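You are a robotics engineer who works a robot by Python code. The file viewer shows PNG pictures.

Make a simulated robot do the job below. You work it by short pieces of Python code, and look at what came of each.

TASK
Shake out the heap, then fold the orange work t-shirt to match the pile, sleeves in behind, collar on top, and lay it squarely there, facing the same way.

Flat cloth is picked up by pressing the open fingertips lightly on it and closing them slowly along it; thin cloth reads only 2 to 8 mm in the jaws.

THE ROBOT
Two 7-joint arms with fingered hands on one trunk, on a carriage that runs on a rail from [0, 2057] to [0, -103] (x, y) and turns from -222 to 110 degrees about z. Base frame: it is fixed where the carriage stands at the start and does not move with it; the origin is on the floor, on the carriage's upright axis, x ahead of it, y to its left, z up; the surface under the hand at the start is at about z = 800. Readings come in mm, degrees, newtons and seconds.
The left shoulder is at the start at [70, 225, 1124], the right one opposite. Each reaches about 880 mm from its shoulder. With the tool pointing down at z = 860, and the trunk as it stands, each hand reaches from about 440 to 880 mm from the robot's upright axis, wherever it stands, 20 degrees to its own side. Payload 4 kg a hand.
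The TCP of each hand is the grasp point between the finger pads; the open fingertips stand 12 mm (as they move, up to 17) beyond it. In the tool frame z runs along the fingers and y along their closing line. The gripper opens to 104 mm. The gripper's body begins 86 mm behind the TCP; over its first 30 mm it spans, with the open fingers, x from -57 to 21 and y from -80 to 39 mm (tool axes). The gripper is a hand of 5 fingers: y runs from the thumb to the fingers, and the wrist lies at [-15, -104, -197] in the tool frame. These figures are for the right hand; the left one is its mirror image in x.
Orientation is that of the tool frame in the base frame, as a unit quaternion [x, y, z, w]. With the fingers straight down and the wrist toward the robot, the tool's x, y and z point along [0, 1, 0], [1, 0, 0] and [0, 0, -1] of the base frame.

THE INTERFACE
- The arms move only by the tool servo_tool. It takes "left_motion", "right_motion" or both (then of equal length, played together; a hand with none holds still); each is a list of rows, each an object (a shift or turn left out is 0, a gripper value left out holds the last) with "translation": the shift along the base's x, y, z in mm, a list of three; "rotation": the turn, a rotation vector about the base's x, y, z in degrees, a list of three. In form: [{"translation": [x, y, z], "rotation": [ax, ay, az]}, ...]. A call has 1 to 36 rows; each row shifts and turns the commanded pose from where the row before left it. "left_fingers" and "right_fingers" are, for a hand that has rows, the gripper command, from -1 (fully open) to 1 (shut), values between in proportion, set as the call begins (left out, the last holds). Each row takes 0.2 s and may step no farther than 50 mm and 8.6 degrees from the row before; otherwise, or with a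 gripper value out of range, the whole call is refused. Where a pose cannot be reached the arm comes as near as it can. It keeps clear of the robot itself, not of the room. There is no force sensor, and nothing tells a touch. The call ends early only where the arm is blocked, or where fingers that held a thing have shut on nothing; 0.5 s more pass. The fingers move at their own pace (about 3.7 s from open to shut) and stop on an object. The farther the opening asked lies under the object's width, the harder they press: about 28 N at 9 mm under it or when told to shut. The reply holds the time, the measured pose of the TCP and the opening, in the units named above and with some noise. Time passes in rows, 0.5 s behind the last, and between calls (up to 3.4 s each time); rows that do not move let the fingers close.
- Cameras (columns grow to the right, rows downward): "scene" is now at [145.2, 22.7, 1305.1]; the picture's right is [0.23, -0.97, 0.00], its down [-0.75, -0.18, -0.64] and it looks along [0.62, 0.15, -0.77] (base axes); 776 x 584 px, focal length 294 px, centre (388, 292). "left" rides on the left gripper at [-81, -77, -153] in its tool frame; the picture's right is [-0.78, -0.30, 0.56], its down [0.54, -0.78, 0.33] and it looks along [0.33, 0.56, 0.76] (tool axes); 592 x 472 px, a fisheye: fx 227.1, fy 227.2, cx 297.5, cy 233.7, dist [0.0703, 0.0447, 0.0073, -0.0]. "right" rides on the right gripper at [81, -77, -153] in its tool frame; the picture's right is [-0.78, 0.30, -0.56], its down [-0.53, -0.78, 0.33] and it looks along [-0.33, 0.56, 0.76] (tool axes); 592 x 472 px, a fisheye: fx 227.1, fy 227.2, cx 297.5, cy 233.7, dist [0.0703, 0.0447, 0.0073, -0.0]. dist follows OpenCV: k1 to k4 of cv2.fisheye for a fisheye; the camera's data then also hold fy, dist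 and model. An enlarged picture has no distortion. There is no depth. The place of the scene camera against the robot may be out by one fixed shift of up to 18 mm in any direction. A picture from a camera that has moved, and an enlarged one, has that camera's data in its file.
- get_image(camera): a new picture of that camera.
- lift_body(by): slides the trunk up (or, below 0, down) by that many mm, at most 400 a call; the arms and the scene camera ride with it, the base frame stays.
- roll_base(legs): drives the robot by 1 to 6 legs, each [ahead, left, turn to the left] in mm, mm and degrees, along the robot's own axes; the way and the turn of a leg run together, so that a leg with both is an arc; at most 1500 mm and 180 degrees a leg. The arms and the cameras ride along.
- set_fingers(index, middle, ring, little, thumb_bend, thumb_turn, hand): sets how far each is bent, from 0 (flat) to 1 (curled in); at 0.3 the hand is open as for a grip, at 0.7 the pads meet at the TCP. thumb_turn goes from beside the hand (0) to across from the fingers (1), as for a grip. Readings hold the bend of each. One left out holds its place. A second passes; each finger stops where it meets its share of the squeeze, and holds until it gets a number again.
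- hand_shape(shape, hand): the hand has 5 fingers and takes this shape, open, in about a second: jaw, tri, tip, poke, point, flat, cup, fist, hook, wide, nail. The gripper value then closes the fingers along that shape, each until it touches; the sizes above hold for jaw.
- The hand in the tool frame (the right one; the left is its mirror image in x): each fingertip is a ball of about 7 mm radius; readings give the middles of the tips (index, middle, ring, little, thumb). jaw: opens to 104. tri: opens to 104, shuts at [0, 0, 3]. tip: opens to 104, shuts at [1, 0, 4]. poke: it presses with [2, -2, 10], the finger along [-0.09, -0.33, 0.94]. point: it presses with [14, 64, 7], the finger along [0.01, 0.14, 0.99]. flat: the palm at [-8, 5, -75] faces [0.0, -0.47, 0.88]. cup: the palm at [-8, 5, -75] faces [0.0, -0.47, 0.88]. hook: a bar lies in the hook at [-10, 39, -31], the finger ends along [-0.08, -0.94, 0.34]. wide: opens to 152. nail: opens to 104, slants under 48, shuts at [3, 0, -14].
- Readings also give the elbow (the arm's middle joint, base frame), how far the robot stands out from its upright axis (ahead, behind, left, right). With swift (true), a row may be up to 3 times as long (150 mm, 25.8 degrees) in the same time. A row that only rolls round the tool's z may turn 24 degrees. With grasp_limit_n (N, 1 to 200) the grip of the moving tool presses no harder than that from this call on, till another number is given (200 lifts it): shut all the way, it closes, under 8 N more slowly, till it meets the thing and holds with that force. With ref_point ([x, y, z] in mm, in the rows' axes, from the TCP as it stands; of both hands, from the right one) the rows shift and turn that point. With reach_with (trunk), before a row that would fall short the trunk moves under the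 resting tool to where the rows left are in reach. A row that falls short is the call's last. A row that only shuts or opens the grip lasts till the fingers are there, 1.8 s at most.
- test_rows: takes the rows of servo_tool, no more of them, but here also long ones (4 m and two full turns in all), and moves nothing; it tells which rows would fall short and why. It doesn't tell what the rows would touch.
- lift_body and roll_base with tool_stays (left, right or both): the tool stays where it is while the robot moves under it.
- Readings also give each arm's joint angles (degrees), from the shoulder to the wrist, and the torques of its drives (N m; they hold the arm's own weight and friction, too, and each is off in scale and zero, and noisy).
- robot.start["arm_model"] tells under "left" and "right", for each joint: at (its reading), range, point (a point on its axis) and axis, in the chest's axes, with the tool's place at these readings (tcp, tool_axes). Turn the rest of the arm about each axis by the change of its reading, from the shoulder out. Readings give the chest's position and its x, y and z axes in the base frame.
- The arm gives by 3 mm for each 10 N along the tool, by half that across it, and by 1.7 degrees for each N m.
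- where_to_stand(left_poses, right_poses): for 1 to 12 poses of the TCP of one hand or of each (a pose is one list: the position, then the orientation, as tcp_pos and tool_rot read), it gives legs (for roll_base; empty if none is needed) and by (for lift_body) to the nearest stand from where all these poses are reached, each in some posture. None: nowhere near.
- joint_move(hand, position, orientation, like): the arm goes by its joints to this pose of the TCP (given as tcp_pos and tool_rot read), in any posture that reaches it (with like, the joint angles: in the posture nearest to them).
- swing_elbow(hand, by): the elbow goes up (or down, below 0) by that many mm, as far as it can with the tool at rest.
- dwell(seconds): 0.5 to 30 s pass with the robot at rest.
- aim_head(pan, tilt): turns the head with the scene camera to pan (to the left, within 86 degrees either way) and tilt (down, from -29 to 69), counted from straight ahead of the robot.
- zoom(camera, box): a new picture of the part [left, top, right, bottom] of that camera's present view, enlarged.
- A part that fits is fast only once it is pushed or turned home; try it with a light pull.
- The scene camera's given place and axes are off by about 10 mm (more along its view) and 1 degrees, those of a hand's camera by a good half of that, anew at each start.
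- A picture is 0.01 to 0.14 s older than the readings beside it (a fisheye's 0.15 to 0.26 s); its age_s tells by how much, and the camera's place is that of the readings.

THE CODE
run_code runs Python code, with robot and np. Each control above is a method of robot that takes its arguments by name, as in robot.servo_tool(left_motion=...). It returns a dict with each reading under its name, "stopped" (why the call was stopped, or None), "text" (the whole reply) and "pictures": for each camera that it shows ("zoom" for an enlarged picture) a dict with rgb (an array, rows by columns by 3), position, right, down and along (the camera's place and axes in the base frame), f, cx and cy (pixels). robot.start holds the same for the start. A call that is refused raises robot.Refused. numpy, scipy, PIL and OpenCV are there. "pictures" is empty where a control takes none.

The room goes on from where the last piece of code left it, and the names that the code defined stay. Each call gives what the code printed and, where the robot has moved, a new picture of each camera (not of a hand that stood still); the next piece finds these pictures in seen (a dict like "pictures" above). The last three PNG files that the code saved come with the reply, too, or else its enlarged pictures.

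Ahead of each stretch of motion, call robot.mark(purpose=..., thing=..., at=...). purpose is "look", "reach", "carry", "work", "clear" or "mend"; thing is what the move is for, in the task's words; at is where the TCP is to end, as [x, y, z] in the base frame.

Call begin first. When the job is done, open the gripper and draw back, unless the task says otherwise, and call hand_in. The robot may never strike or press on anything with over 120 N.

Request:
begin()

```text
The code runs in /workdir/runs/start0.
t: 0.0
left_tcp_pos: [564.0, 311.7, 1061.1]
left_tool_rot: [0.707, 0.707, 0.0, 0.0]
left_grip_width: 103.6
left_shape: jaw
left_bend: [0.3, 0.3, 0.3, 0.3, 0.3, 0.97]
left_fingertips: [[-6.3, 58.0, 3.0], [11.7, 59.3, 4.6], [28.7, 60.1, -0.7], [43.1, 57.3, -19.4], [0.3, -59.1, 1.5]]
left_joint angles: [67.8, 53.9, -35.0, 107.2, 61.0, -99.7, 34.7]
left_joint torques: [14.43, 3.97, 6.44, 1.13, -0.57, 0.63, 0.17]
left_elbow: [270.0, 493.0, 1060.0]
right_tcp_pos: [587.3, -213.2, 1034.6]
right_tool_rot: [0.706, 0.708, -0.001, -0.001]
right_grip_width: 103.6
right_shape: jaw
right_bend: [0.3, 0.3, 0.3, 0.3, 0.3, 0.97]
right_fingertips: [[7.0, 57.6, 3.5], [-11.4, 59.7, 3.4], [-27.7, 58.6, 0.1], [-43.3, 56.3, -18.6], [0.2, -58.9, 1.4]]
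right_joint angles: [72.4, 42.5, -46.7, 106.5, -125.7, 99.7, -134.3]
right_joint torques: [16.38, 1.93, 5.3, 0.55, -0.4, -0.57, 0.03]
right_elbow: [322.0, -444.0, 1058.0]
trunk travel left (down, up): [-619.0, 321.0]
robot x, y, heading: [1.9, 2.0, -0.3]
stands out: [660.0, 230.0, 2280.0, 520.0]
chest position: [-0.0, -0.0, 1123.8]
chest axes: [[1.0, 0.0, 0.0], [0.0, 1.0, 0.0], [0.0, 0.0, 1.0]]
head pan, tilt: [13.4, 50.3]
at 0 s; pictures: scene, right, left
```

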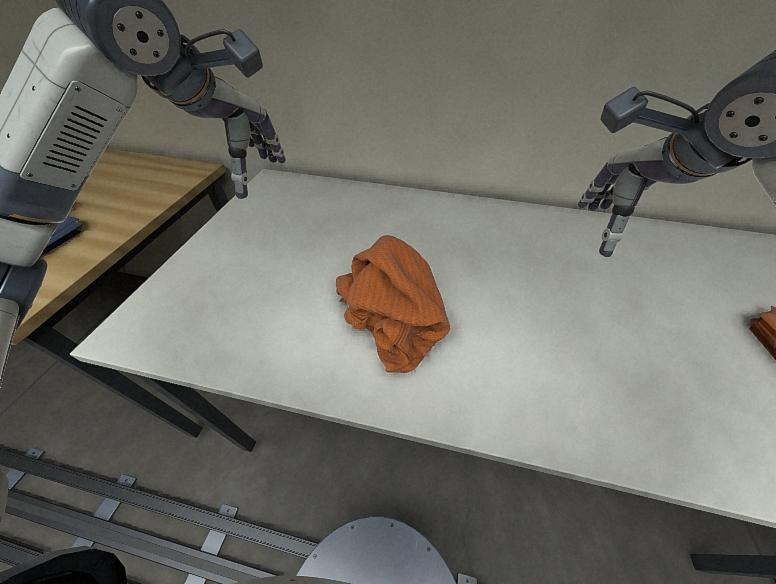

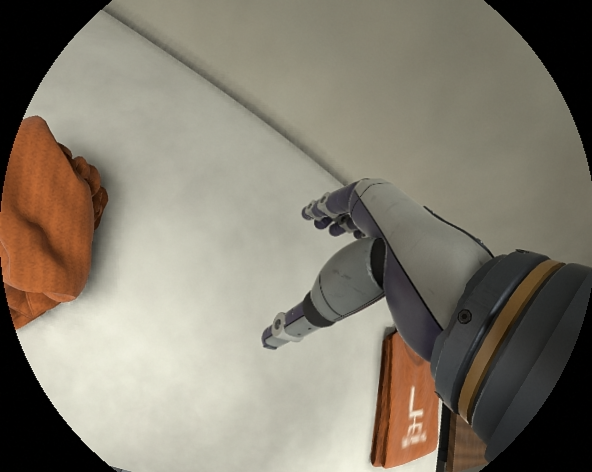

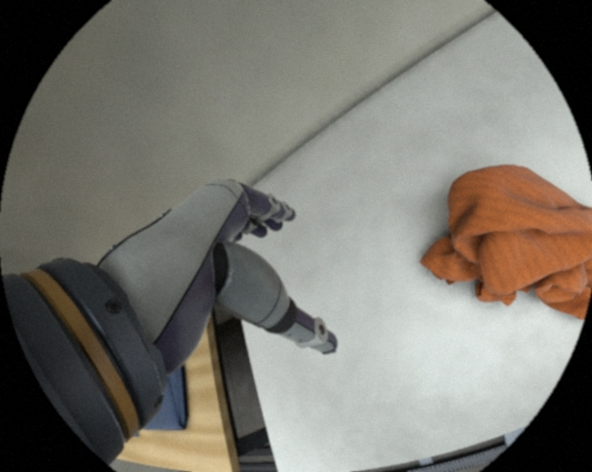

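```python
import json
print(robot.start.keys())
for k,v in robot.start['pictures'].items():
    print(k,{a:(b if a!='rgb' else b.shape) for a,b in v.items()})
print(robot.start['arm_model'])
print([m for m in dir(robot) if not m.startswith('_')])
z=robot.zoom(camera='scene',box=[310,215,480,385])
z2=robot.zoom(camera='right',box=[340,300,500,472])
```

```text
dict_keys(['stopped', 'text', 't', 'left_tcp_pos', 'left_tool_rot', 'left_grip_width', 'left_shape', 'left_bend', 'left_fingertips', 'left_joint angles', 'left_joint torques', 'left_elbow', 'right_tcp_pos', 'right_tool_rot', 'right_grip_width', 'right_shape', 'right_bend', 'right_fingertips', 'right_joint angles', 'right_joint torques', 'right_elbow', 'trunk travel left (down, up)', 'robot x, y, heading', 'stands out', 'chest position', 'chest axes', 'head pan, tilt', 'pictures', 'arm_model'])
scene {'position': array([ 145.2,   22.7, 1305.1]), 'right': array([ 0.2318, -0.9728,  0.    ]), 'down': array([-0.748 , -0.1783, -0.6393]), 'along': array([ 0.6219,  0.1482, -0.7689]), 'f': 293.9, 'cx': 388.0, 'cy': 292.0, 'age_s': 0.039, 'rgb': (584, 776, 3)}
right {'position': array([ 510.8, -133.8, 1187.1]), 'right': array([ 0.2989, -0.7746,  0.5574]), 'down': array([-0.7763, -0.537 , -0.3302]), 'along': array([ 0.5551, -0.3339, -0.7618]), 'f': 227.1, 'cx': 297.5, 'cy': 233.7, 'fy': 227.2, 'dist': array([ 0.0703,  0.0447,  0.0073, -0.    ]), 'model': 'fisheye', 'age_s': 0.187, 'rgb': (472, 592, 3)}
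left {'position': array([ 488.7,  230.7, 1213.2]), 'right': array([-0.2953, -0.7767, -0.5564]), 'down': array([-0.7768,  0.5342, -0.3335]), 'along': array([ 0.5562,  0.3338, -0.7611]), 'f': 227.1, 'cx': 297.5, 'cy': 233.7, 'fy': 227.2, 'dist': array([ 0.0703,  0.0447,  0.0073, -0.    ]), 'model': 'fisheye', 'age_s': 0.212, 'rgb': (472, 592, 3)}
{'left': {'at': [67.8, 53.91, -35.01, 107.17, 61.02, -99.71, 34.72], 'range': [[-66.0, 170.0], [-23.0, 147.0], [-147.0, 147.0], [2.0, 144.0], [-164.0, 164.0], [-115.0, 115.0], [-172.0, 172.0]], 'point': [[70.0, 155.0, 0.0], [70.0, 225.0, 0.0], [125.6, 307.4, -22.7], [270.2, 493.0, -64.0], [340.8, 448.9, -1.0], [459.3, 326.8, 134.5], [492.5, 326.7, 90.6]], 'axis': [[0.0, -1.0, 0.0], [0.3778, 0.0, 0.9259], [-0.5455, -0.8081, 0.2225], [0.396, -0.4825, -0.7813], [-0.5448, 0.5614, -0.6229], [-0.4548, -0.8219, -0.3431], [-0.6025, 0.0002, 0.7981]], 'slides': [False, False, False, False, False, False, False], 'tcp': [563.9, 311.7, -62.6], 'tool_axes': [[0.0003, 1.0, -0.0001], [1.0, -0.0003, 0.0009], [0.0009, -0.0001, -1.0]]}, 'right': {'at': [72.39, 42.54, -46.66, 106.52, -125.72, 99.71, -134.34], 'range': [[-66.0, 170.0], [-23.0, 147.0], [-147.0, 147.0], [2.0, 144.0], [-164.0, 164.0], [-115.0, 115.0], [-172.0, 172.0]], 'point': [[70.0, -155.0, 0.0], [70.0, -225.0, 0.0], [141.6, -294.0, -22.7], [322.3, -444.2, -65.7], [385.5, -381.8, -11.0], [483.2, -228.2, 108.3], [516.2, -228.2, 64.3]], 'axis': [[0.0, -1.0, 0.0], [-0.3025, 0.0, -0.9531], [0.7023, -0.6761, -0.2229], [-0.2223, -0.5057, 0.8335], [0.4487, 0.706, 0.548], [-0.5729, 0.6978, -0.4299], [0.6003, 0.0002, -0.7997]], 'slides': [False, False, False, False, False, False, False], 'tcp': [587.2, -213.2, -89.2], 'tool_axes': [[-0.0013, 1.0, -0.0007], [1.0, 0.0013, -0.0018], [-0.0018, -0.0007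, -1.0]]}}
['Refused', 'start']
at 0 s; pictures: 002_zoom.png, 003_zoom.png
```

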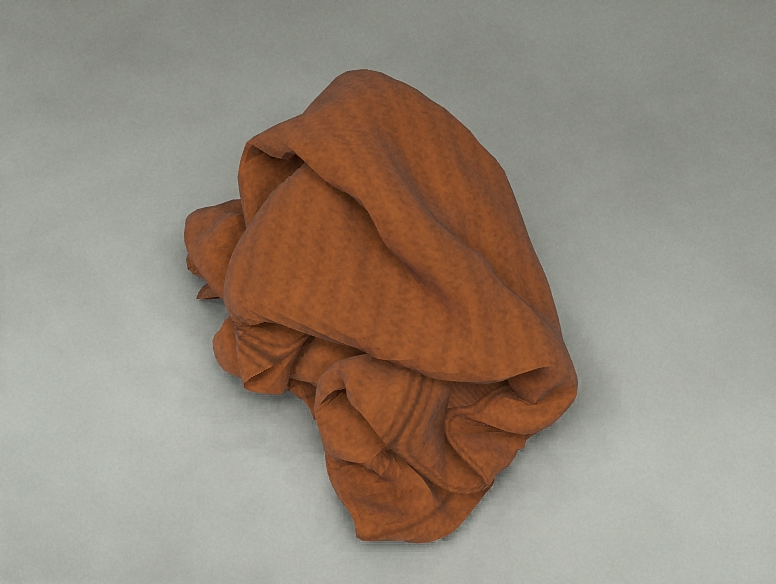

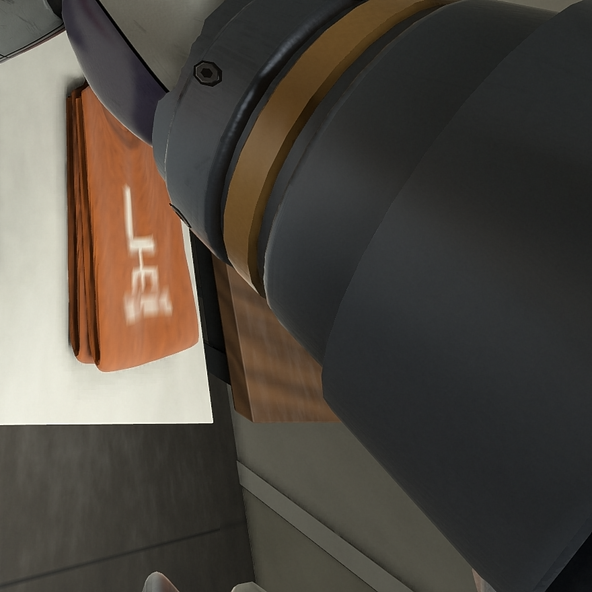

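```python
import numpy as np, cv2
from PIL import Image, ImageDraw
from scipy.spatial.transform import Rotation as R
np.set_printoptions(precision=1,suppress=True)
def ray(p,u,v):
    if p.get('model')=='fisheye':
        K=np.array([[p['f'],0,p['cx']],[0,p['fy'],p['cy']],[0,0,1.]])
        a=(u-p['cx'])/p['f']; b=(v-p['cy'])/p['fy']; td=np.hypot(a,b); t=td; k=p['dist']
        for _ in range(30):
            t-= (t*(1+k[0]*t**2+k[1]*t**4+k[2]*t**6+k[3]*t**8)-td)/(1+3*k[0]*t**2+5*k[1]*t**4+7*k[2]*t**6+9*k[3]*t**8)
        s=np.sin(t)/max(td,1e-9); d=np.array([a*s,b*s,np.cos(t)])
    else:
        d=np.array([(u-p['cx'])/p['f'],(v-p['cy'])/p['f'],1.])
    w=d[0]*np.array(p['right'])+d[1]*np.array(p['down'])+d[2]*np.array(p['along'])
    return w/np.linalg.norm(w)
def onz(p,u,v,z=800):
    d=ray(p,u,v); o=np.array(p['position']); return o+d*(z-o[2])/d[2]
def proj(p,X):
    X=np.asarray(X,float); d=X-np.array(p['position'])
    x=d@np.array(p['right']); y=d@np.array(p['down']); zz=d@np.array(p['along'])
    if p.get('model')=='fisheye':
        r=np.hypot(x,y); t=np.arctan2(r,zz); k=p['dist']; td=t*(1+k[0]*t**2+k[1]*t**4+k[2]*t**6+k[3]*t**8)
        s=td/np.maximum(r,1e-9); return np.stack([p['cx']+p['f']*x*s,p['cy']+p['fy']*y*s],-1)
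    zz=np.where(zz>1,zz,np.nan)
    return np.stack([p['cx']+p['f']*x/zz,p['cy']+p['f']*y/zz],-1)
def tri(*obs):
    A=np.zeros((3,3));b=np.zeros(3);L=[]
    for p,u,v in obs:
        d=ray(p,u,v);o=np.array(p['position']);M=np.eye(3)-np.outer(d,d);A+=M;b+=M@o;L.append((M,o))
    X=np.linalg.solve(A,b); return X,[round(float(np.linalg.norm(M@(X-o))),1) for M,o in L]
def ortho(p,x0,x1,y0,y1,z=800,s=1.0,name=None,grid=50):
    # top view: up=+x, left=+y
    H=int((x1-x0)*s);W=int((y1-y0)*s)
    xs=x1-np.arange(H)/s; ys=y1-np.arange(W)/s
    Y,X=np.meshgrid(ys,xs); P=np.stack([X,Y,np.full_like(X,z)],-1)
    uv=np.nan_to_num(proj(p,P),nan=-10).astype(np.float32)
    im=cv2.remap(np.ascontiguousarray(p['rgb']),uv[...,0],uv[...,1],cv2.INTER_CUBIC)
    I=Image.fromarray(im)
    if grid:
        D=ImageDraw.Draw(I,'RGBA')
        for x in range(int(np.ceil(x0/grid))*grid,int(x1)+1,grid):
            D.line([(0,(x1-x)*s),(W,(x1-x)*s)],fill=(0,0,255,45)); D.text((2,(x1-x)*s),str(x),fill=(0,0,200))
        for y in range(int(np.ceil(y0/grid))*grid,int(y1)+1,grid):
            D.line([((y1-y)*s,0),((y1-y)*s,H)],fill=(0,0,255,45)); D.text(((y1-y)*s+2,2),str(y),fill=(0,0,200))
    if name: I.save(name)
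    return I
S0=robot.start['pictures']
for uv in [(70,354),(263,169),(776,522),(776,232),(387,236),(400,372),(336,285),(450,328)]:
    print(uv,onz(S0['scene'],*uv))
robot.mark(purpose='look',thing='pile',at=[587,-213,1035])
r=robot.aim_head(pan=-42,tilt=48)
print(r['text'])
```

```text
(70, 354) [264.4 672.8 800. ]
(263, 169) [987.8 664.  800. ]
(776, 522) [ 281.5 -484.9  800. ]
(776, 232) [1000.2 -847.4  800. ]
(387, 236) [741.3 167.5 800. ]
(400, 372) [374.3  54.8 800. ]
(336, 285) [546.4 240.2 800. ]
(450, 328) [490.5 -24.3 800. ]
t: 1.6
left_tcp_pos: [564.0, 311.7, 1061.1]
left_tool_rot: [0.707, 0.707, 0.001, 0.001]
left_grip_width: 103.6
left_shape: jaw
left_bend: [0.3, 0.3, 0.3, 0.3, 0.3, 0.97]
left_fingertips: [[-6.3, 58.0, 3.0], [11.7, 59.3, 4.6], [28.7, 60.1, -0.7], [43.1, 57.3, -19.4], [0.3, -59.1, 1.5]]
left_joint angles: [67.8, 53.9, -35.0, 107.2, 61.0, -99.7, 34.7]
left_joint torques: [14.13, 3.53, 6.6, 1.12, -0.57, 0.64, 0.19]
left_elbow: [270.0, 493.0, 1060.0]
right_tcp_pos: [587.3, -213.2, 1034.6]
right_tool_rot: [0.706, 0.708, -0.001, -0.001]
right_grip_width: 103.6
right_shape: jaw
right_bend: [0.3, 0.3, 0.3, 0.3, 0.3, 0.97]
right_fingertips: [[7.0, 57.6, 3.5], [-11.4, 59.7, 3.4], [-27.7, 58.6, 0.1], [-43.3, 56.3, -18.6], [0.2, -58.9, 1.4]]
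right_joint angles: [72.4, 42.5, -46.7, 106.5, -125.7, 99.7, -134.3]
right_joint torques: [16.32, 1.32, 5.76, 0.44, -0.33, -0.59, 0.09]
right_elbow: [322.0, -444.0, 1058.0]
trunk travel left (down, up): [-619.0, 321.0]
robot x, y, heading: [1.9, 2.0, -0.3]
stands out: [660.0, 230.0, 2280.0, 520.0]
chest position: [-0.0, -0.0, 1123.8]
chest axes: [[1.0, 0.0, 0.0], [0.0, 1.0, 0.0], [0.0, 0.0, 1.0]]
head pan, tilt: [-42.0, 48.0]
at 2 s; pictures: scene
```

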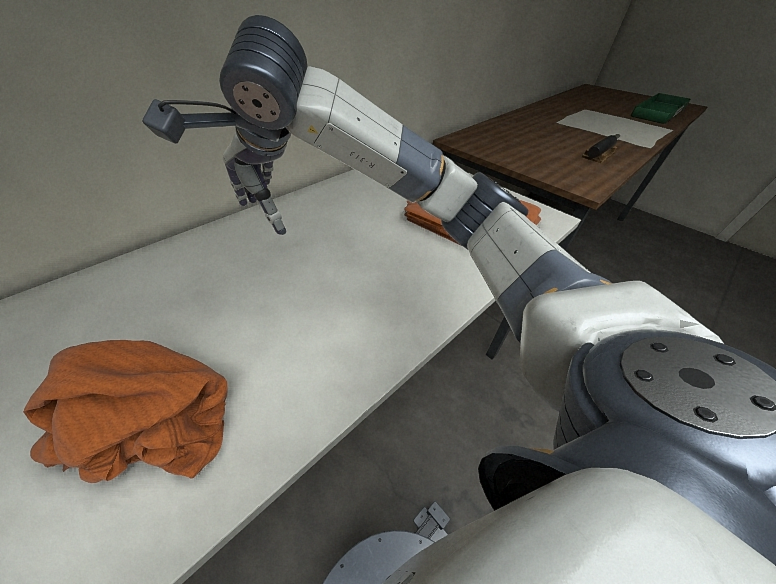

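```python
S1=r['pictures']['scene']
ortho(S0['right'],200,1050,-1200,-300,z=830,s=1.0,name='a.png')
ortho(S0['scene'],200,1050,-600,700,z=800,s=0.8,name='b.png')
ortho(S1,200,1050,-1200,300,z=800,s=0.8,name='c.png')
```

```text
Traceback (most recent call last):
  File "code3", line 1, in <module>
    S1=r['pictures']['scene']
       ~~~~~~~~~~~~~^^^^^^^^^
KeyError: 'scene'
at 2 s; pictures: none, as the robot has not moved
```

```python
print(r['pictures'].keys(), seen.keys())
S1=robot.get_image(camera='scene')['pictures']['scene']
ortho(S0['right'],200,1050,-1200,-300,z=830,s=1.0,name='a.png')
ortho(S0['scene'],200,1050,-600,700,z=800,s=0.8,name='b.png')
ortho(S1,200,1050,-1200,300,z=800,s=0.8,name='c.png')
```

```text
dict_keys([]) dict_keys(['scene', 'right', 'left'])
at 2 s; pictures: a.png, b.png, c.png
```

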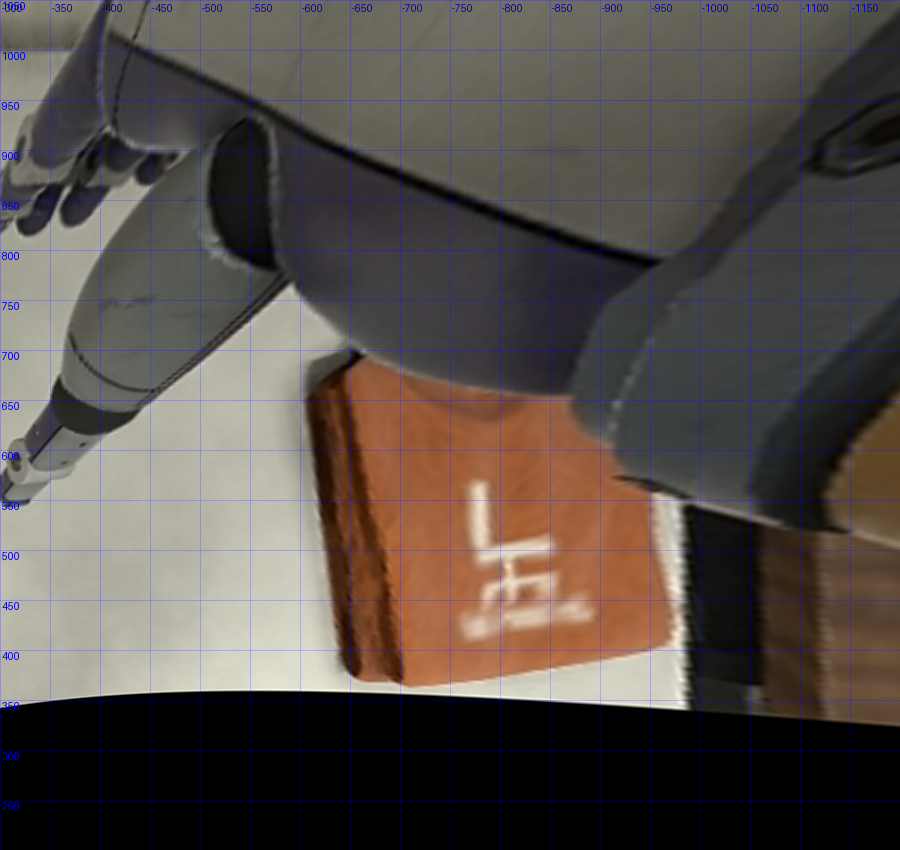

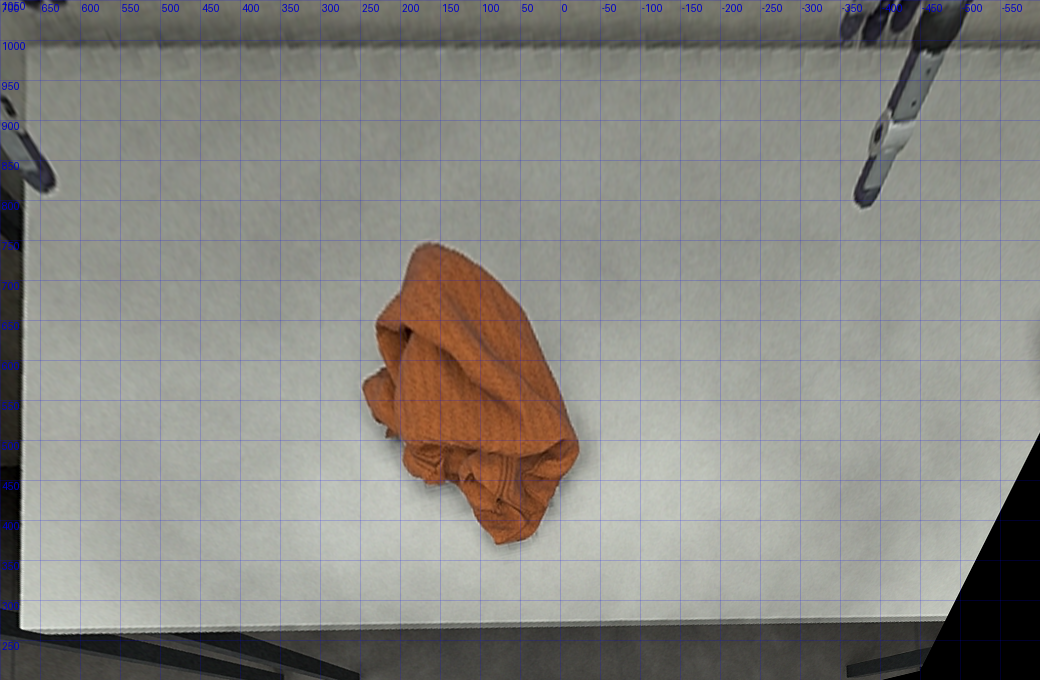

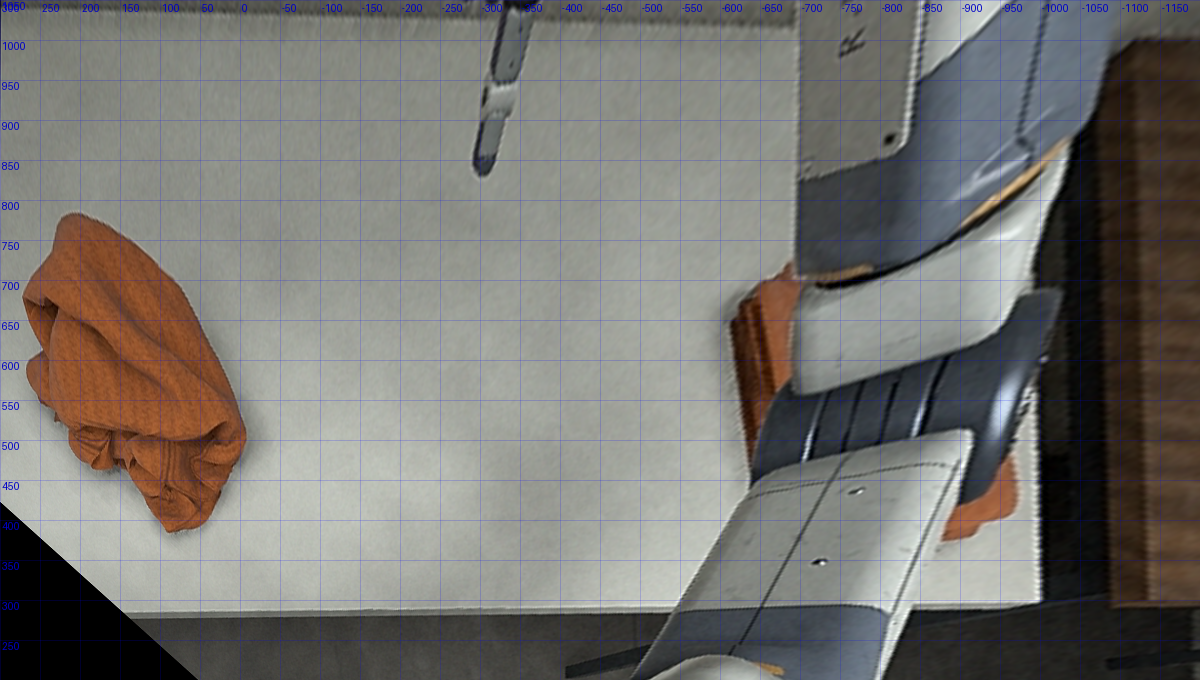

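```python
def Z(cam,box):
    r=robot.zoom(camera=cam,box=[int(b) for b in box]); return r['pictures']['zoom']
za=Z('scene',[100,380,240,490]); zb=Z('left',[410,150,592,332]); zc=Z('right',[0,110,200,330])
```

```text
at 2 s; pictures: 007_zoom.png, 008_zoom.png, 009_zoom.png
```

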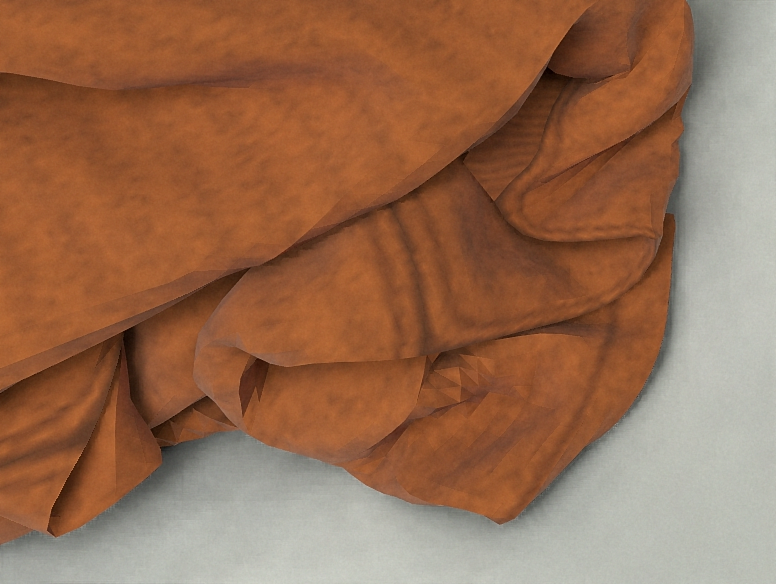

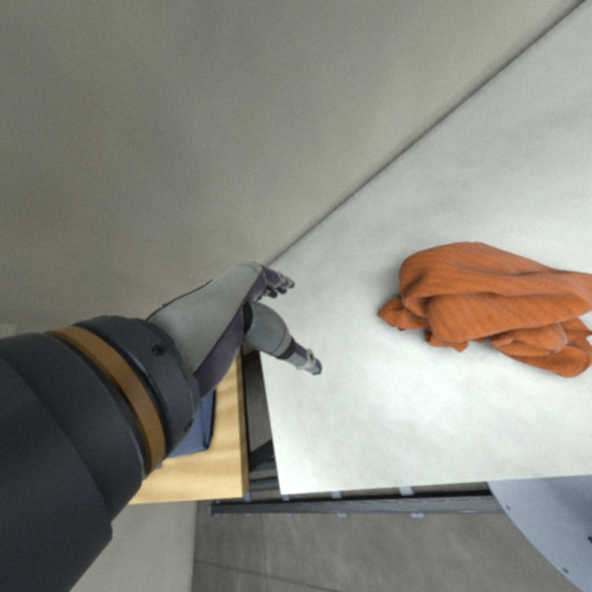

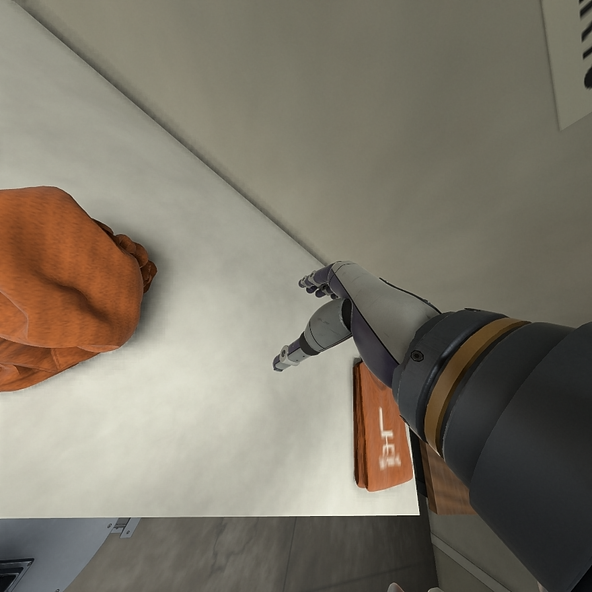

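```python
for zz in (za,zb,zc): print({a:(np.round(b,3).tolist() if a!='rgb' else b.shape) for a,b in zz.items() if a!='model'})
zb=Z('left',[420,190,540,310]); zc=Z('right',[20,150,130,260]); zd=Z('scene',[15,330,235,495])
for zz in (zb,zc): print({a:(np.round(b,3).tolist() if a!='rgb' else b.shape) for a,b in zz.items() if a!='model'})
```

```text
{'position': [125.1, -67.5, 1309.1], 'right': [-0.669, -0.744, 0.0], 'down': [-0.552, 0.497, -0.67], 'along': [0.498, -0.448, -0.743], 'f': 1560.3, 'cx': 1545.4, 'cy': -467.2, 'age_s': 0.038, 'rgb': (584, 776, 3)}
{'position': [488.6, 230.7, 1213.2], 'right': [-0.295, -0.777, -0.556], 'down': [-0.777, 0.534, -0.334], 'along': [0.556, 0.334, -0.761], 'f': 138.0, 'cx': 295.8, 'cy': 295.8, 'age_s': 0.211, 'rgb': (592, 592, 3)}
{'position': [510.8, -133.8, 1187.1], 'right': [0.299, -0.775, 0.557], 'down': [-0.776, -0.537, -0.33], 'along': [0.555, -0.334, -0.762], 'f': 138.0, 'cx': 295.8, 'cy': 295.8, 'age_s': 0.186, 'rgb': (592, 592, 3)}
{'position': [488.6, 230.7, 1213.2], 'right': [-0.295, -0.777, -0.556], 'down': [-0.777, 0.534, -0.334], 'along': [0.556, 0.334, -0.761], 'f': 660.5, 'cx': -385.2, 'cy': 228.4, 'age_s': 0.211, 'rgb': (592, 592, 3)}
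{'position': [510.8, -133.8, 1187.1], 'right': [0.299, -0.775, 0.557], 'down': [-0.776, -0.537, -0.33], 'along': [0.555, -0.334, -0.762], 'f': 581.4, 'cx': 1088.0, 'cy': 410.1, 'age_s': 0.186, 'rgb': (592, 592, 3)}
at 2 s; pictures: 010_zoom.png, 011_zoom.png, 012_zoom.png
```

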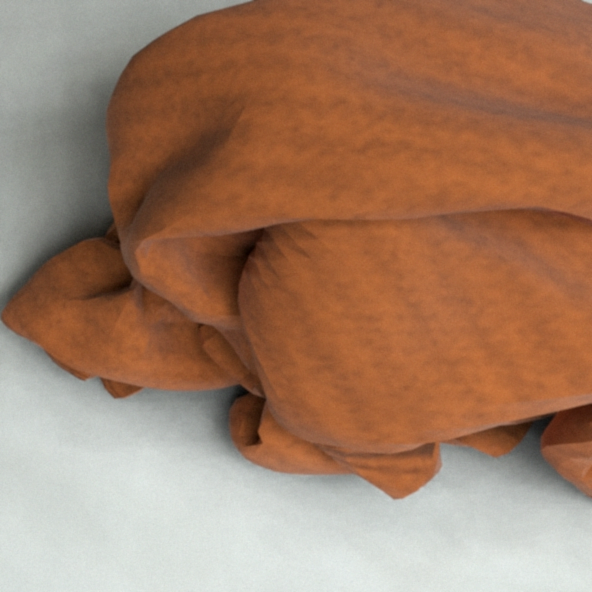

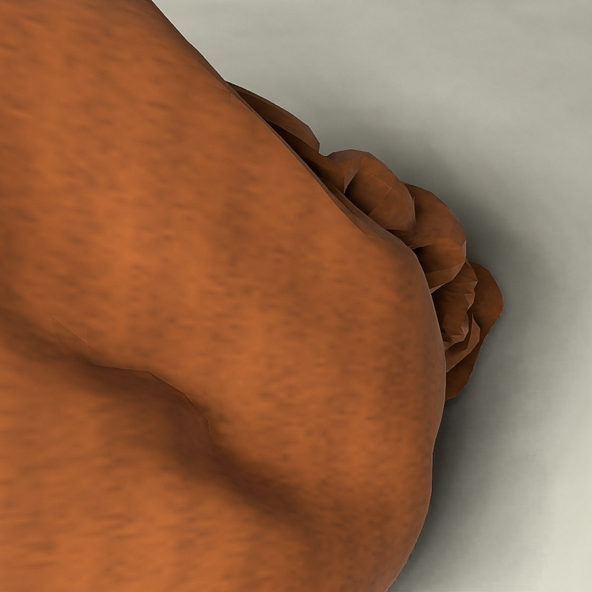

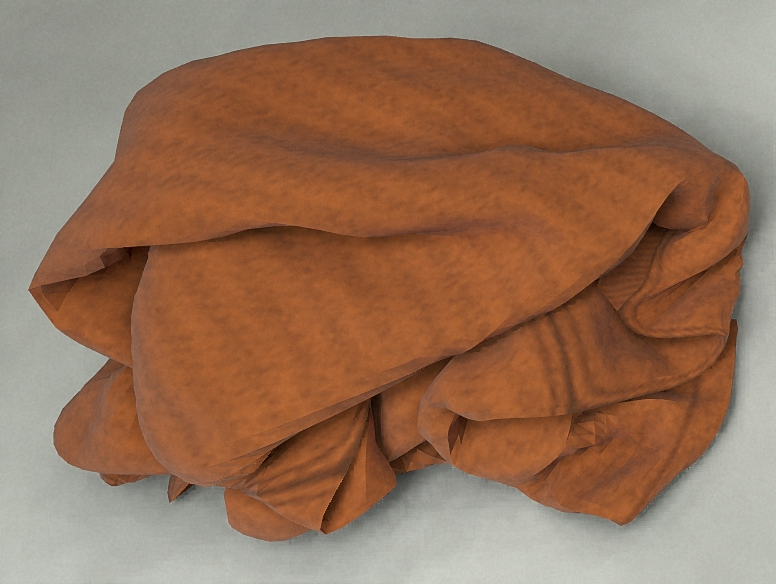

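```python
from scipy.optimize import least_squares
AM=robot.start['arm_model']
def fk(h,q,full=False):
    m=AM[h]; Rm=np.eye(3); t=np.zeros(3); pts=[]; axs=[]
    for i in range(7):
        a=np.array(m['axis'][i]);a=a/np.linalg.norm(a); p=np.array(m['point'][i])
        pts.append(Rm@p+t); axs.append(Rm@a)
        Ri=R.from_rotvec(a*np.radians(q[i]-m['at'][i])).as_matrix()
        t=Rm@(p-Ri@p)+t; Rm=Rm@Ri
    P=Rm@np.array(m['tcp'])+t; Q=Rm@np.array(m['tool_axes']).T
    return (P,Q,np.array(pts),np.array(axs)) if full else (P,Q)
def ik(h,P,Q,q0,margin=3,it=80):
    lo=np.array(AM[h]['range'])[:,0]+margin; hi=np.array(AM[h]['range'])[:,1]-margin
    q=np.clip(np.array(q0,float),lo,hi)
    for k in range(it):
        p,Rm,pts,axs=fk(h,q,True)
        e=np.r_[P-p,200*R.from_matrix(Q@Rm.T).as_rotvec()]
        if np.linalg.norm(e)<0.5: break
        J=np.vstack([np.cross(axs,p-pts).T,200*axs.T])
        w=np.ones(7)
        for _ in range(3):
            Jw=J*w; dq=w*(Jw.T@np.linalg.solve(Jw@Jw.T+100*np.eye(6),e))
            bad=((q<=lo+1e-6)&(dq<0))|((q>=hi-1e-6)&(dq>0))
            if not bad.any(): break
            w[bad]=0
        dq=np.degrees(dq); dq*=min(1,15/max(np.abs(dq).max(),1e-9))
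        q=np.clip(q+dq,lo,hi)
    return q,np.linalg.norm(e)
def Rz(a): return R.from_euler('z',a,degrees=True).as_matrix()
def Ry(a): return R.from_euler('y',a,degrees=True).as_matrix()
def Rx(a): return R.from_euler('x',a,degrees=True).as_matrix()
DOWN=np.array([[0,1,0],[1,0,0],[0,0,-1.]]).T
def ori(yaw=0,pitch=0,roll=0):
    # pitch>0: fingers swing away from the wrist side (toward horizontal); yaw about z
    return Rz(yaw)@Rx(roll)@Ry(-pitch)@DOWN
def tips(r,h):
    Q=R.from_quat(r[h+'_tool_rot']).as_matrix(); return np.array(r[h+'_tcp_pos'])+np.array(r[h+'_fingertips'])@Q.T
st=robot.start
for h in('left','right'):
    print(h,tips(st,h)); print(proj(S0['scene'],tips(st,h))); print(proj(S1,tips(st,h))); print('hand cam',proj(S0[h],tips(st,h)))
    print(fk(h,st[h+'_joint angles'],True)[2])
zt=Z('scene',[220,170,310,240])
print(proj(zt,tips(st,'right')))
```

```text
left [[ 622.   305.4 1058.1]
 [ 623.3  323.4 1056.5]
 [ 624.1  340.4 1061.8]
 [ 621.3  354.8 1080.5]
 [ 504.9  312.  1059.6]]
[[296.5 153.4]
 [287.8 152.9]
 [278.6 148.7]
 [267.3 137.8]
 [260.2 186.3]]
[[-283.2  378.8]
 [-315.3  391.3]
 [-362.3  401. ]
 [-445.3  406.5]
 [-382.5  501.5]]
hand cam [[285.9 221.2]
 [272.8 230.9]
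 [256.9 237.6]
 [234.  241.5]
 [321.8 347.4]]
[[ 70.  155.    0. ]
 [ 70.  225.    0. ]
 [125.6 307.4 -22.7]
 [270.2 493.  -64. ]
 [340.8 448.8  -1. ]
 [459.2 326.7 134.6]
 [492.4 326.5  90.7]]
right [[ 644.9 -206.  1030.9]
 [ 647.  -224.4 1031. ]
 [ 646.  -240.7 1034.3]
 [ 643.8 -256.3 1053. ]
 [ 528.4 -213.2 1033.4]]
[[591.9 197. ]
 [603.6 197.6]
 [615.7 197.5]
 [633.9 189. ]
 [614.9 241.5]]
[[251.8 197.5]
 [260.8 193.4]
 [268.8 188.9]
 [274.2 176.9]
 [287.3 223.1]]
hand cam [[306.9 219.4]
 [321.6 228.1]
 [335.3 236.6]
 [359.1 240.7]
 [271.2 344.3]]
[[  70.  -155.     0. ]
 [  70.  -225.     0. ]
 [ 141.6 -293.9  -22.7]
 [ 322.5 -444.   -65.7]
 [ 385.7 -381.6  -11.1]
 [ 483.3 -227.9  108.2]
 [ 516.3 -227.9   64.1]]
[[277.5 229.3]
 [353.  195.4]
 [419.6 157.9]
 [464.8  57.3]
 [574.  442.6]]
at 2 s; pictures: 013_zoom.png
```

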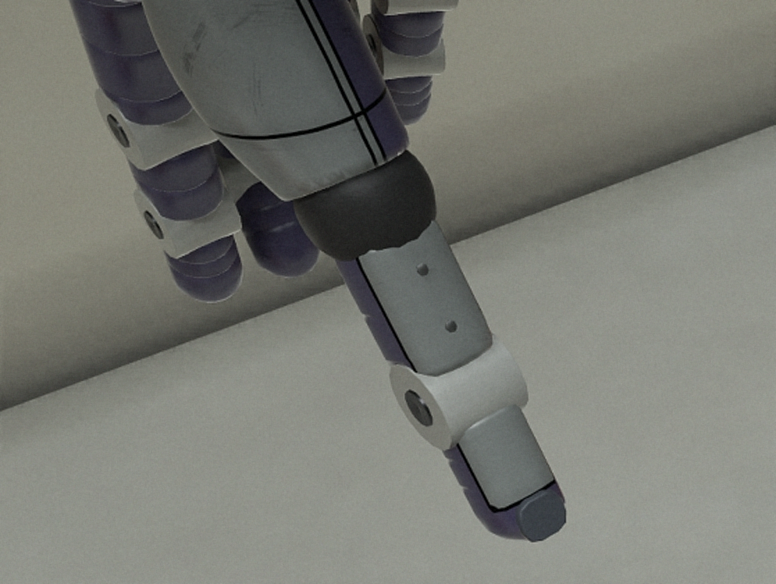

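```python
def crop(p,box,s,name=None,marks=None):
    im=p['rgb'][box[1]:box[3],box[0]:box[2]]
    I=Image.fromarray(cv2.resize(np.ascontiguousarray(im),None,fx=s,fy=s,interpolation=cv2.INTER_CUBIC))
    if marks is not None:
        D=ImageDraw.Draw(I)
        for u,v in marks:
            if np.isfinite(u):
                a=(u-box[0]+.5)*s;b=(v-box[1]+.5)*s; D.ellipse([a-3,b-3,a+3,b+3],outline=(0,255,0))
    if name:I.save(name)
    return I
def sheet(ims,name):
    W=sum(i.width for i in ims);H=max(i.height for i in ims);O=Image.new('RGB',(W,H));x=0
    for i in ims:O.paste(i,(x,0));x+=i.width
    O.save(name)
sheet([crop(S0['scene'],[220,130,300,210],7),crop(S0['scene'],[565,185,645,265],7)],'a.png')
zl=Z('left',[250,190,350,370]); zr=Z('right',[245,190,345,370])
print(proj(zl,tips(st,'left')),proj(zr,tips(st,'right')))
sheet([crop(zl,[0,0,592,592],1,marks=proj(zl,tips(st,'left'))),crop(zr,[0,0,592,592],1,marks=proj(zr,tips(st,'right')))],'b.png')
```

```text
[[252.2  96.7]
 [212.5 125.8]
 [163.9 146. ]
 [ 91.9 158.1]
 [365.3 500.7]] [[332.8  91.4]
 [377.3 117.6]
 [419.2 143.3]
 [493.6 156.1]
 [220.  490. ]]
at 2 s; pictures: a.png, b.png
```

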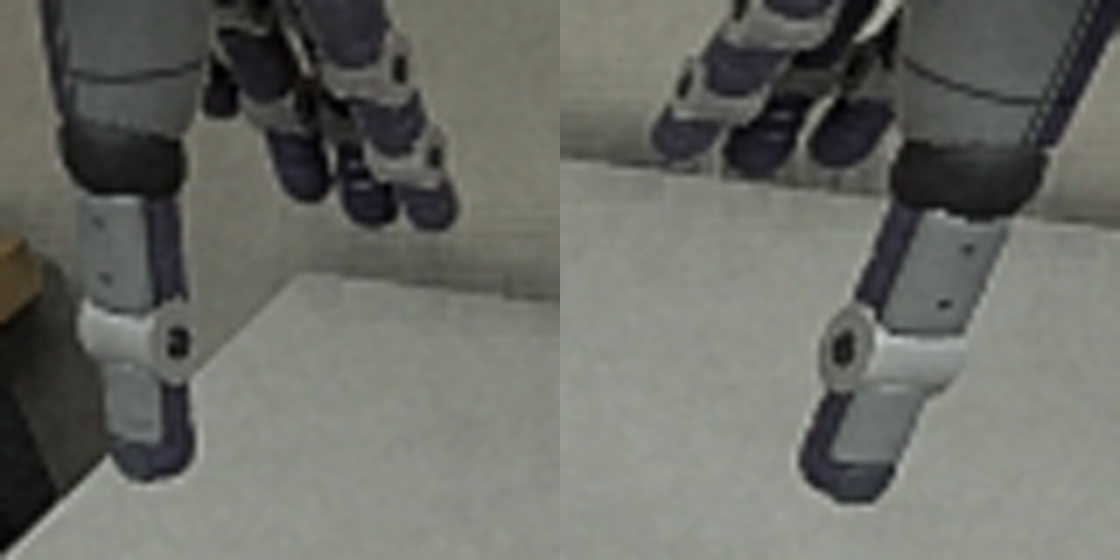

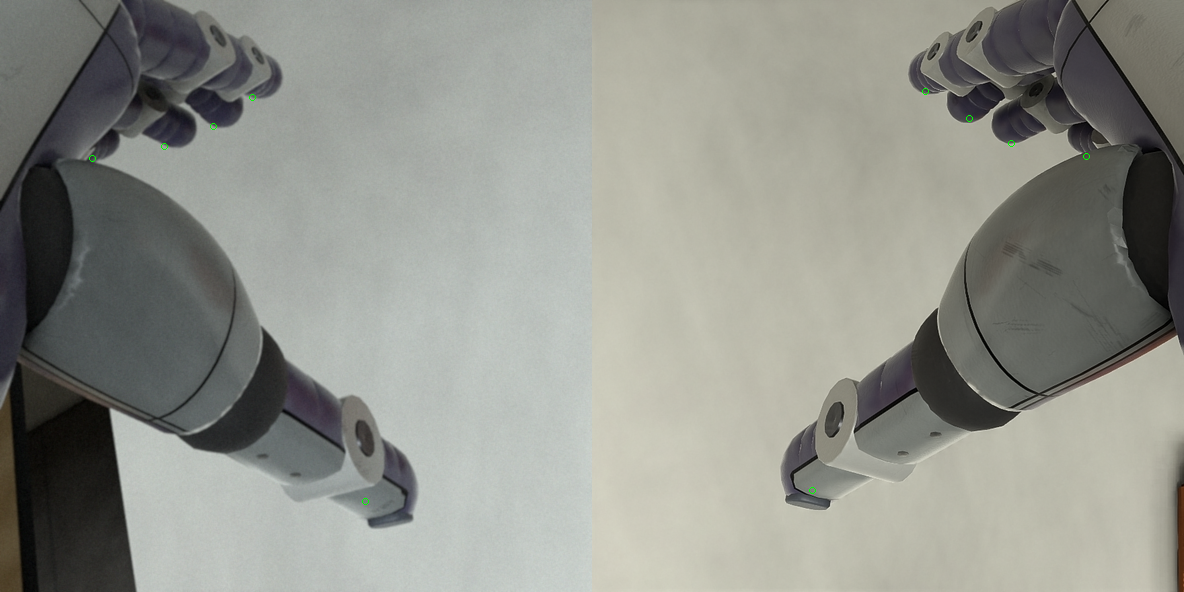

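```python
from scipy.ndimage import map_coordinates, gaussian_filter
def edgepts(p,A,B,n=20,w=7,sign=None):
    # A,B world points of an approximate edge; returns subpixel edge pixels
    g=gaussian_filter(p['rgb'].astype(float).mean(2),0.7); out=[]
    for t in np.linspace(0,1,n):
        X=np.array(A)*(1-t)+np.array(B)*t; a=proj(p,X); b=proj(p,X+(np.array(B)-np.array(A))*0.01)
        if not np.isfinite(a).all(): continue
        d=(b-a)/np.linalg.norm(b-a); nrm=np.array([-d[1],d[0]]); s=np.arange(-w,w,0.1)
        prof=np.mean([map_coordinates(g,[a[1]+s*nrm[1]+k*d[1],a[0]+s*nrm[0]+k*d[0]],order=3,mode='nearest') for k in(-2,-1,0,1,2)],0)
        gr=np.gradient(prof); gr=np.abs(gr) if sign is None else gr*sign
        i=np.argmax(gr); out.append(a+s[i]*nrm)
    return np.array(out)
zL=Z('left',[410,150,592,332]); zR=Z('right',[0,110,200,330])
E=[]
E.append(('scene',S0['scene'],'front',edgepts(S0['scene'],[264,640,800],[281,-450,800],w=3.5)))
E.append(('scene',S0['scene'],'left',edgepts(S0['scene'],[290,673,800],[650,668,800],n=10,w=4)))
E.append(('scene',S1,'front',edgepts(S1,[285,100,800],[293,-450,800],w=4)))
E.append(('scene',S1,'right',edgepts(S1,[310,-1000,800],[420,-1000,800],n=6,w=4)))
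print(onz(zL,281,494),onz(zL,590,474),onz(zL,262,370),onz(zR,419,515),onz(zR,2,518),onz(zR,412,440))
E.append(('left',zL,'front',edgepts(zL,onz(zL,290,494),onz(zL,480,482),w=3)))
E.append(('left',zL,'left',edgepts(zL,onz(zL,280,485),onz(zL,262,370),n=10,w=3)))
E.append(('right',zR,'front',edgepts(zR,onz(zR,410,515),onz(zR,5,518),w=3)))
E.append(('right',zR,'right',edgepts(zR,onz(zR,418,510),onz(zR,415,470),n=6,w=3)))
for c,p,n,pts in E:
    W=np.array([onz(p,*uv) for uv in pts]); print(c,n,W[[0,len(W)//2,-1],:2].round(0).tolist())
tl,tr=tips(st,'left'),tips(st,'right')
OBS=[('scene',S0['scene'],tl[4],(241.2,192.4)),('scene',S0['scene'],tl[0],(281.1,158.8)),('scene',S0['scene'],tl[1],(272.4,158.2)),('scene',S0['scene'],tl[2],(262.9,154.8)),
('scene',S0['scene'],tr[4],(605.4,250.5)),('scene',S0['scene'],tr[0],(581.6,204.2)),('scene',S0['scene'],tr[1],(592.4,205.9)),('scene',S0['scene'],tr[2],(603.9,204.5)),
('scene',zt,tr[4],(520,503)),('scene',zt,tr[0],(207,272)),('scene',zt,tr[1],(281,243)),
('left',zl,tl[0],(262,76)),('left',zl,tl[1],(221,106)),('left',zl,tl[2],(175,127)),('left',zl,tl[4],(386,488)),
('right',zr,tr[0],(338,73)),('right',zr,tr[1],(376,101)),('right',zr,tr[2],(421,123)),('right',zr,tr[4],(219,476))]
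def corr(c,p,x,heading=0):
    i={'scene':0,'left':6,'right':12}[c]; M=np.array([p['right'],p['down'],p['along']]).T
    q=dict(p); q['position']=np.array(p['position'])+M@x[i:i+3]+(Rz(heading)@x[18:21] if c=='scene' else 0)
    M2=M@R.from_rotvec(np.radians(x[i+3:i+6])).as_matrix(); q['right'],q['down'],q['along']=M2.T
    return q
def res(x):
    o=[]
    for c,p,X,uv in OBS:
        q=corr(c,p,x); d=ray(q,*uv); v=X-q['position']; o+=list((v-d*(v@d))/1.2)
    zt_,xf,ang,yl,yr=x[21:26]; Rm=Rz(ang)
    for c,p,n,pts in E:
        q=corr(c,p,x)
        for uv in pts:
            W=Rm.T@onz(q,*uv,zt_); o.append({'front':W[0]-xf,'left':W[1]-yl,'right':W[1]-yr}[n]/3)
    pri=np.r_[[6,6,10,1,1,1],[4,4,6,.6,.6,.6]*2,[10,10,10]]
    o+=list(x[:21]/pri); o.append((zt_-800)/6)
    return np.array(o)
x0=np.r_[np.zeros(21),800,280,0,670,-1000]
sol=least_squares(res,x0,loss='soft_l1'); CAL=sol.x
print(CAL[:6],CAL[6:12],CAL[12:18],CAL[18:21],CAL[21:]); print(np.sqrt(np.mean(sol.fun**2))); print(np.sqrt(np.diag(np.linalg.inv(sol.jac.T@sol.jac))))
```

```text
[303.9 645.3 800. ] [301.6 120.8 800. ] [597.  647.5 800. ] [  309.  -1055.9   800. ] [303.  -63.5 800. ] [  508.1 -1073.5   800. ]
scene front [[258.0, 636.0], [273.0, 66.0], [280.0, -449.0]]
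scene left [[291.0, 676.0], [492.0, 674.0], [652.0, 672.0]]
scene front [[285.0, 100.0], [288.0, -189.0], [284.0, -448.0]]
scene right [[310.0, -1001.0], [376.0, -999.0], [419.0, -998.0]]
left front [[303.0, 616.0], [303.0, 415.0], [302.0, 234.0]]
left left [[319.0, 648.0], [473.0, 647.0], [597.0, 648.0]]
right front [[309.0, -992.0], [306.0, -504.0], [303.0, -66.0]]
right right [[320.0, -1058.0], [379.0, -1057.0], [417.0, -1056.0]]
[4.4 2.3 1.2 1.2 1.3 0.2] [-4.1  4.4  4.6 -0.4  0.1 -0.3] [-0.1  4.7  3.4 -0.2 -0.   0.1] [16.  -2.2 -6. ] [  796.2   300.2     0.2   651.9 -1060.1]
0.5594942789024049
[2.3 4.6 5.3 0.3 0.3 0.1 1.4 1.6 2.3 0.4 0.3 0.3 1.2 1.5 2.4 0.4 0.3 0.2
 1.2 2.1 7.1 3.8 1.4 0.2 5.4 9. ]
at 2 s; pictures: 016_zoom.png, 017_zoom.png
```

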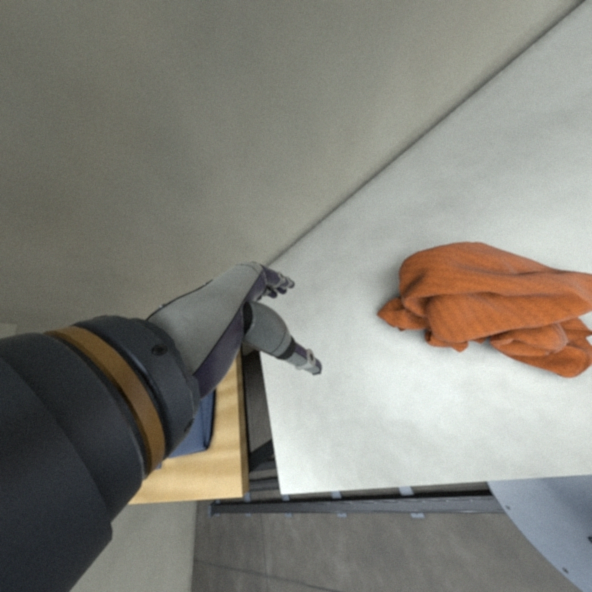

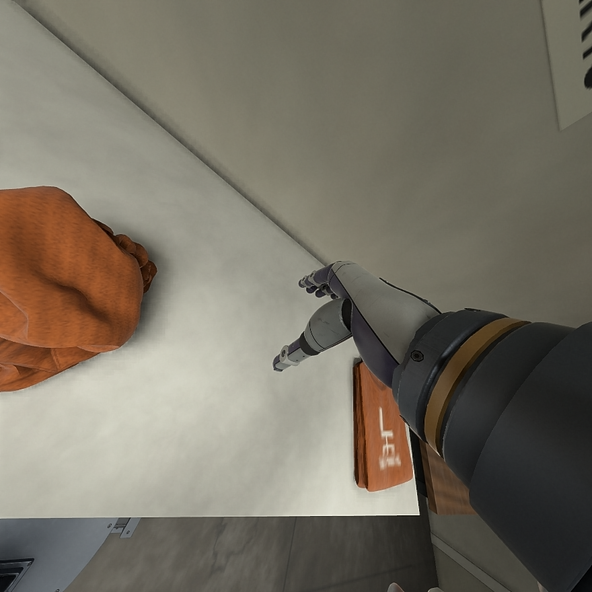

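```python
HEAD=0.0
def C(c,p): return corr(c,p,CAL,HEAD)
z0=C('scene',z['pictures']['zoom']); z1=C('scene',zd); zlb=C('left',zb)
ze=C('left',Z('left',[520,230,585,320]))
print('sleeve corner',tri((z0,358,540),(z1,623,525)))
print('shoulder',tri((z0,393,452),(z1,572,412)))
print('collar',tri((z0,446,413),(z1,620,310)))
print('hem tip',tri((z0,245,388),(z1,324,532)),tri((z0,245,388),(z1,324,532),(zlb,397,498)))
print('top notch',tri((z0,298,157),(z1,150,247)),tri((z0,298,157),(z1,150,247),(zlb,262,230)))
sheet([ortho(z0,370,570,-30,170,z=830,s=3),ortho(z1,370,570,-30,170,z=830,s=3),ortho(C('left',zL),370,570,-30,170,z=830,s=3)],'a.png')
```

```text
sleeve corner (array([387.3,  61.7, 817.9]), [0.3, 0.3])
shoulder (array([416. ,  50.8, 861.9]), [0.8, 0.8])
collar (array([461.5,  29.7, 835.9]), [1.1, 1.1])
hem tip (array([449.9, 138.7, 838.9]), [0.4, 0.4]) (array([460.2, 144.5, 823.1]), [1.6, 1.3, 0.3])
top notch (array([558.3, 136. , 908.9]), [1.5, 1.5]) (array([552.4, 136. , 912. ]), [3.7, 2.1, 5.1])
at 2 s; pictures: a.png
```

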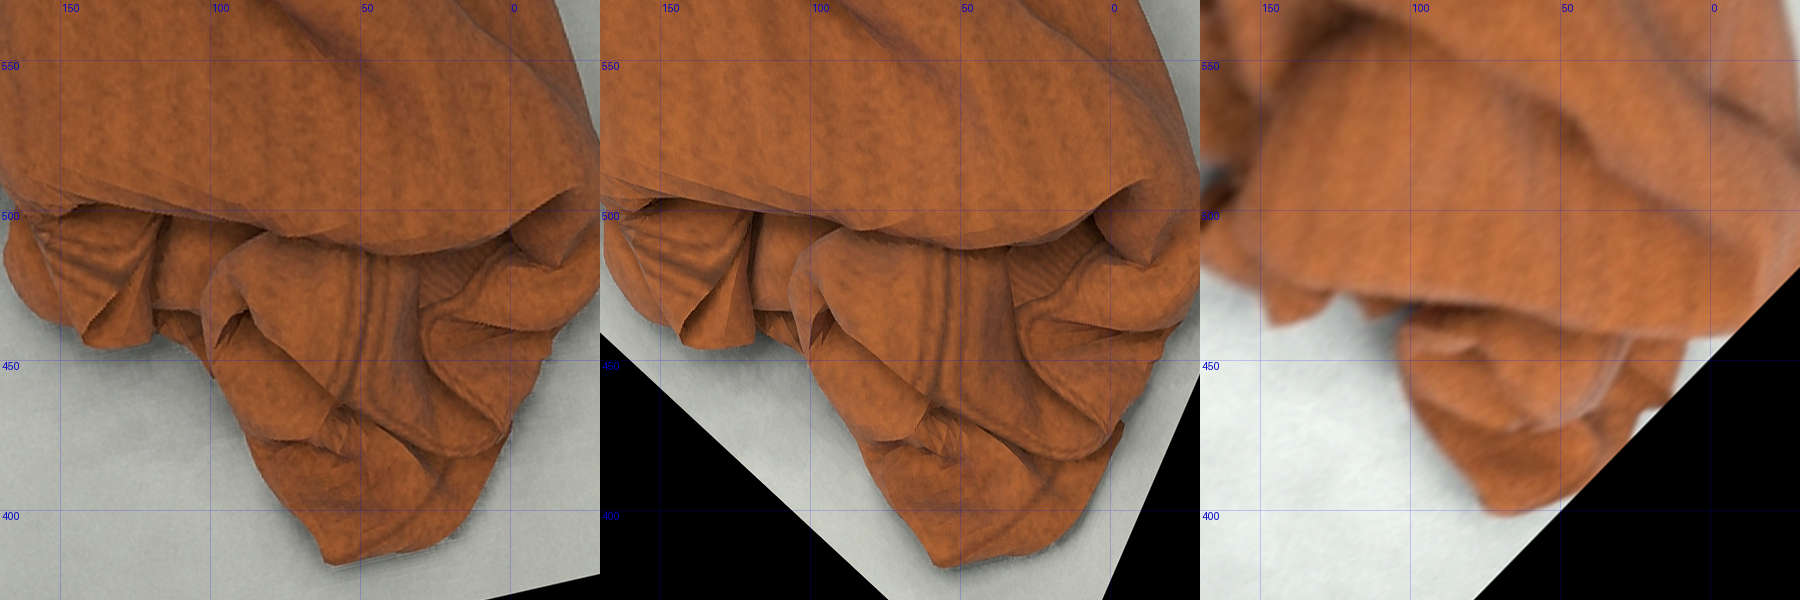

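```python
zp1=C('scene',Z('scene',[395,180,465,250])); zp2=C('scene',Z('scene',[500,185,560,240])); zp3=C('right',Z('right',[365,320,445,470]))
```

```text
at 2 s; pictures: 019_zoom.png, 020_zoom.png, 021_zoom.png
```

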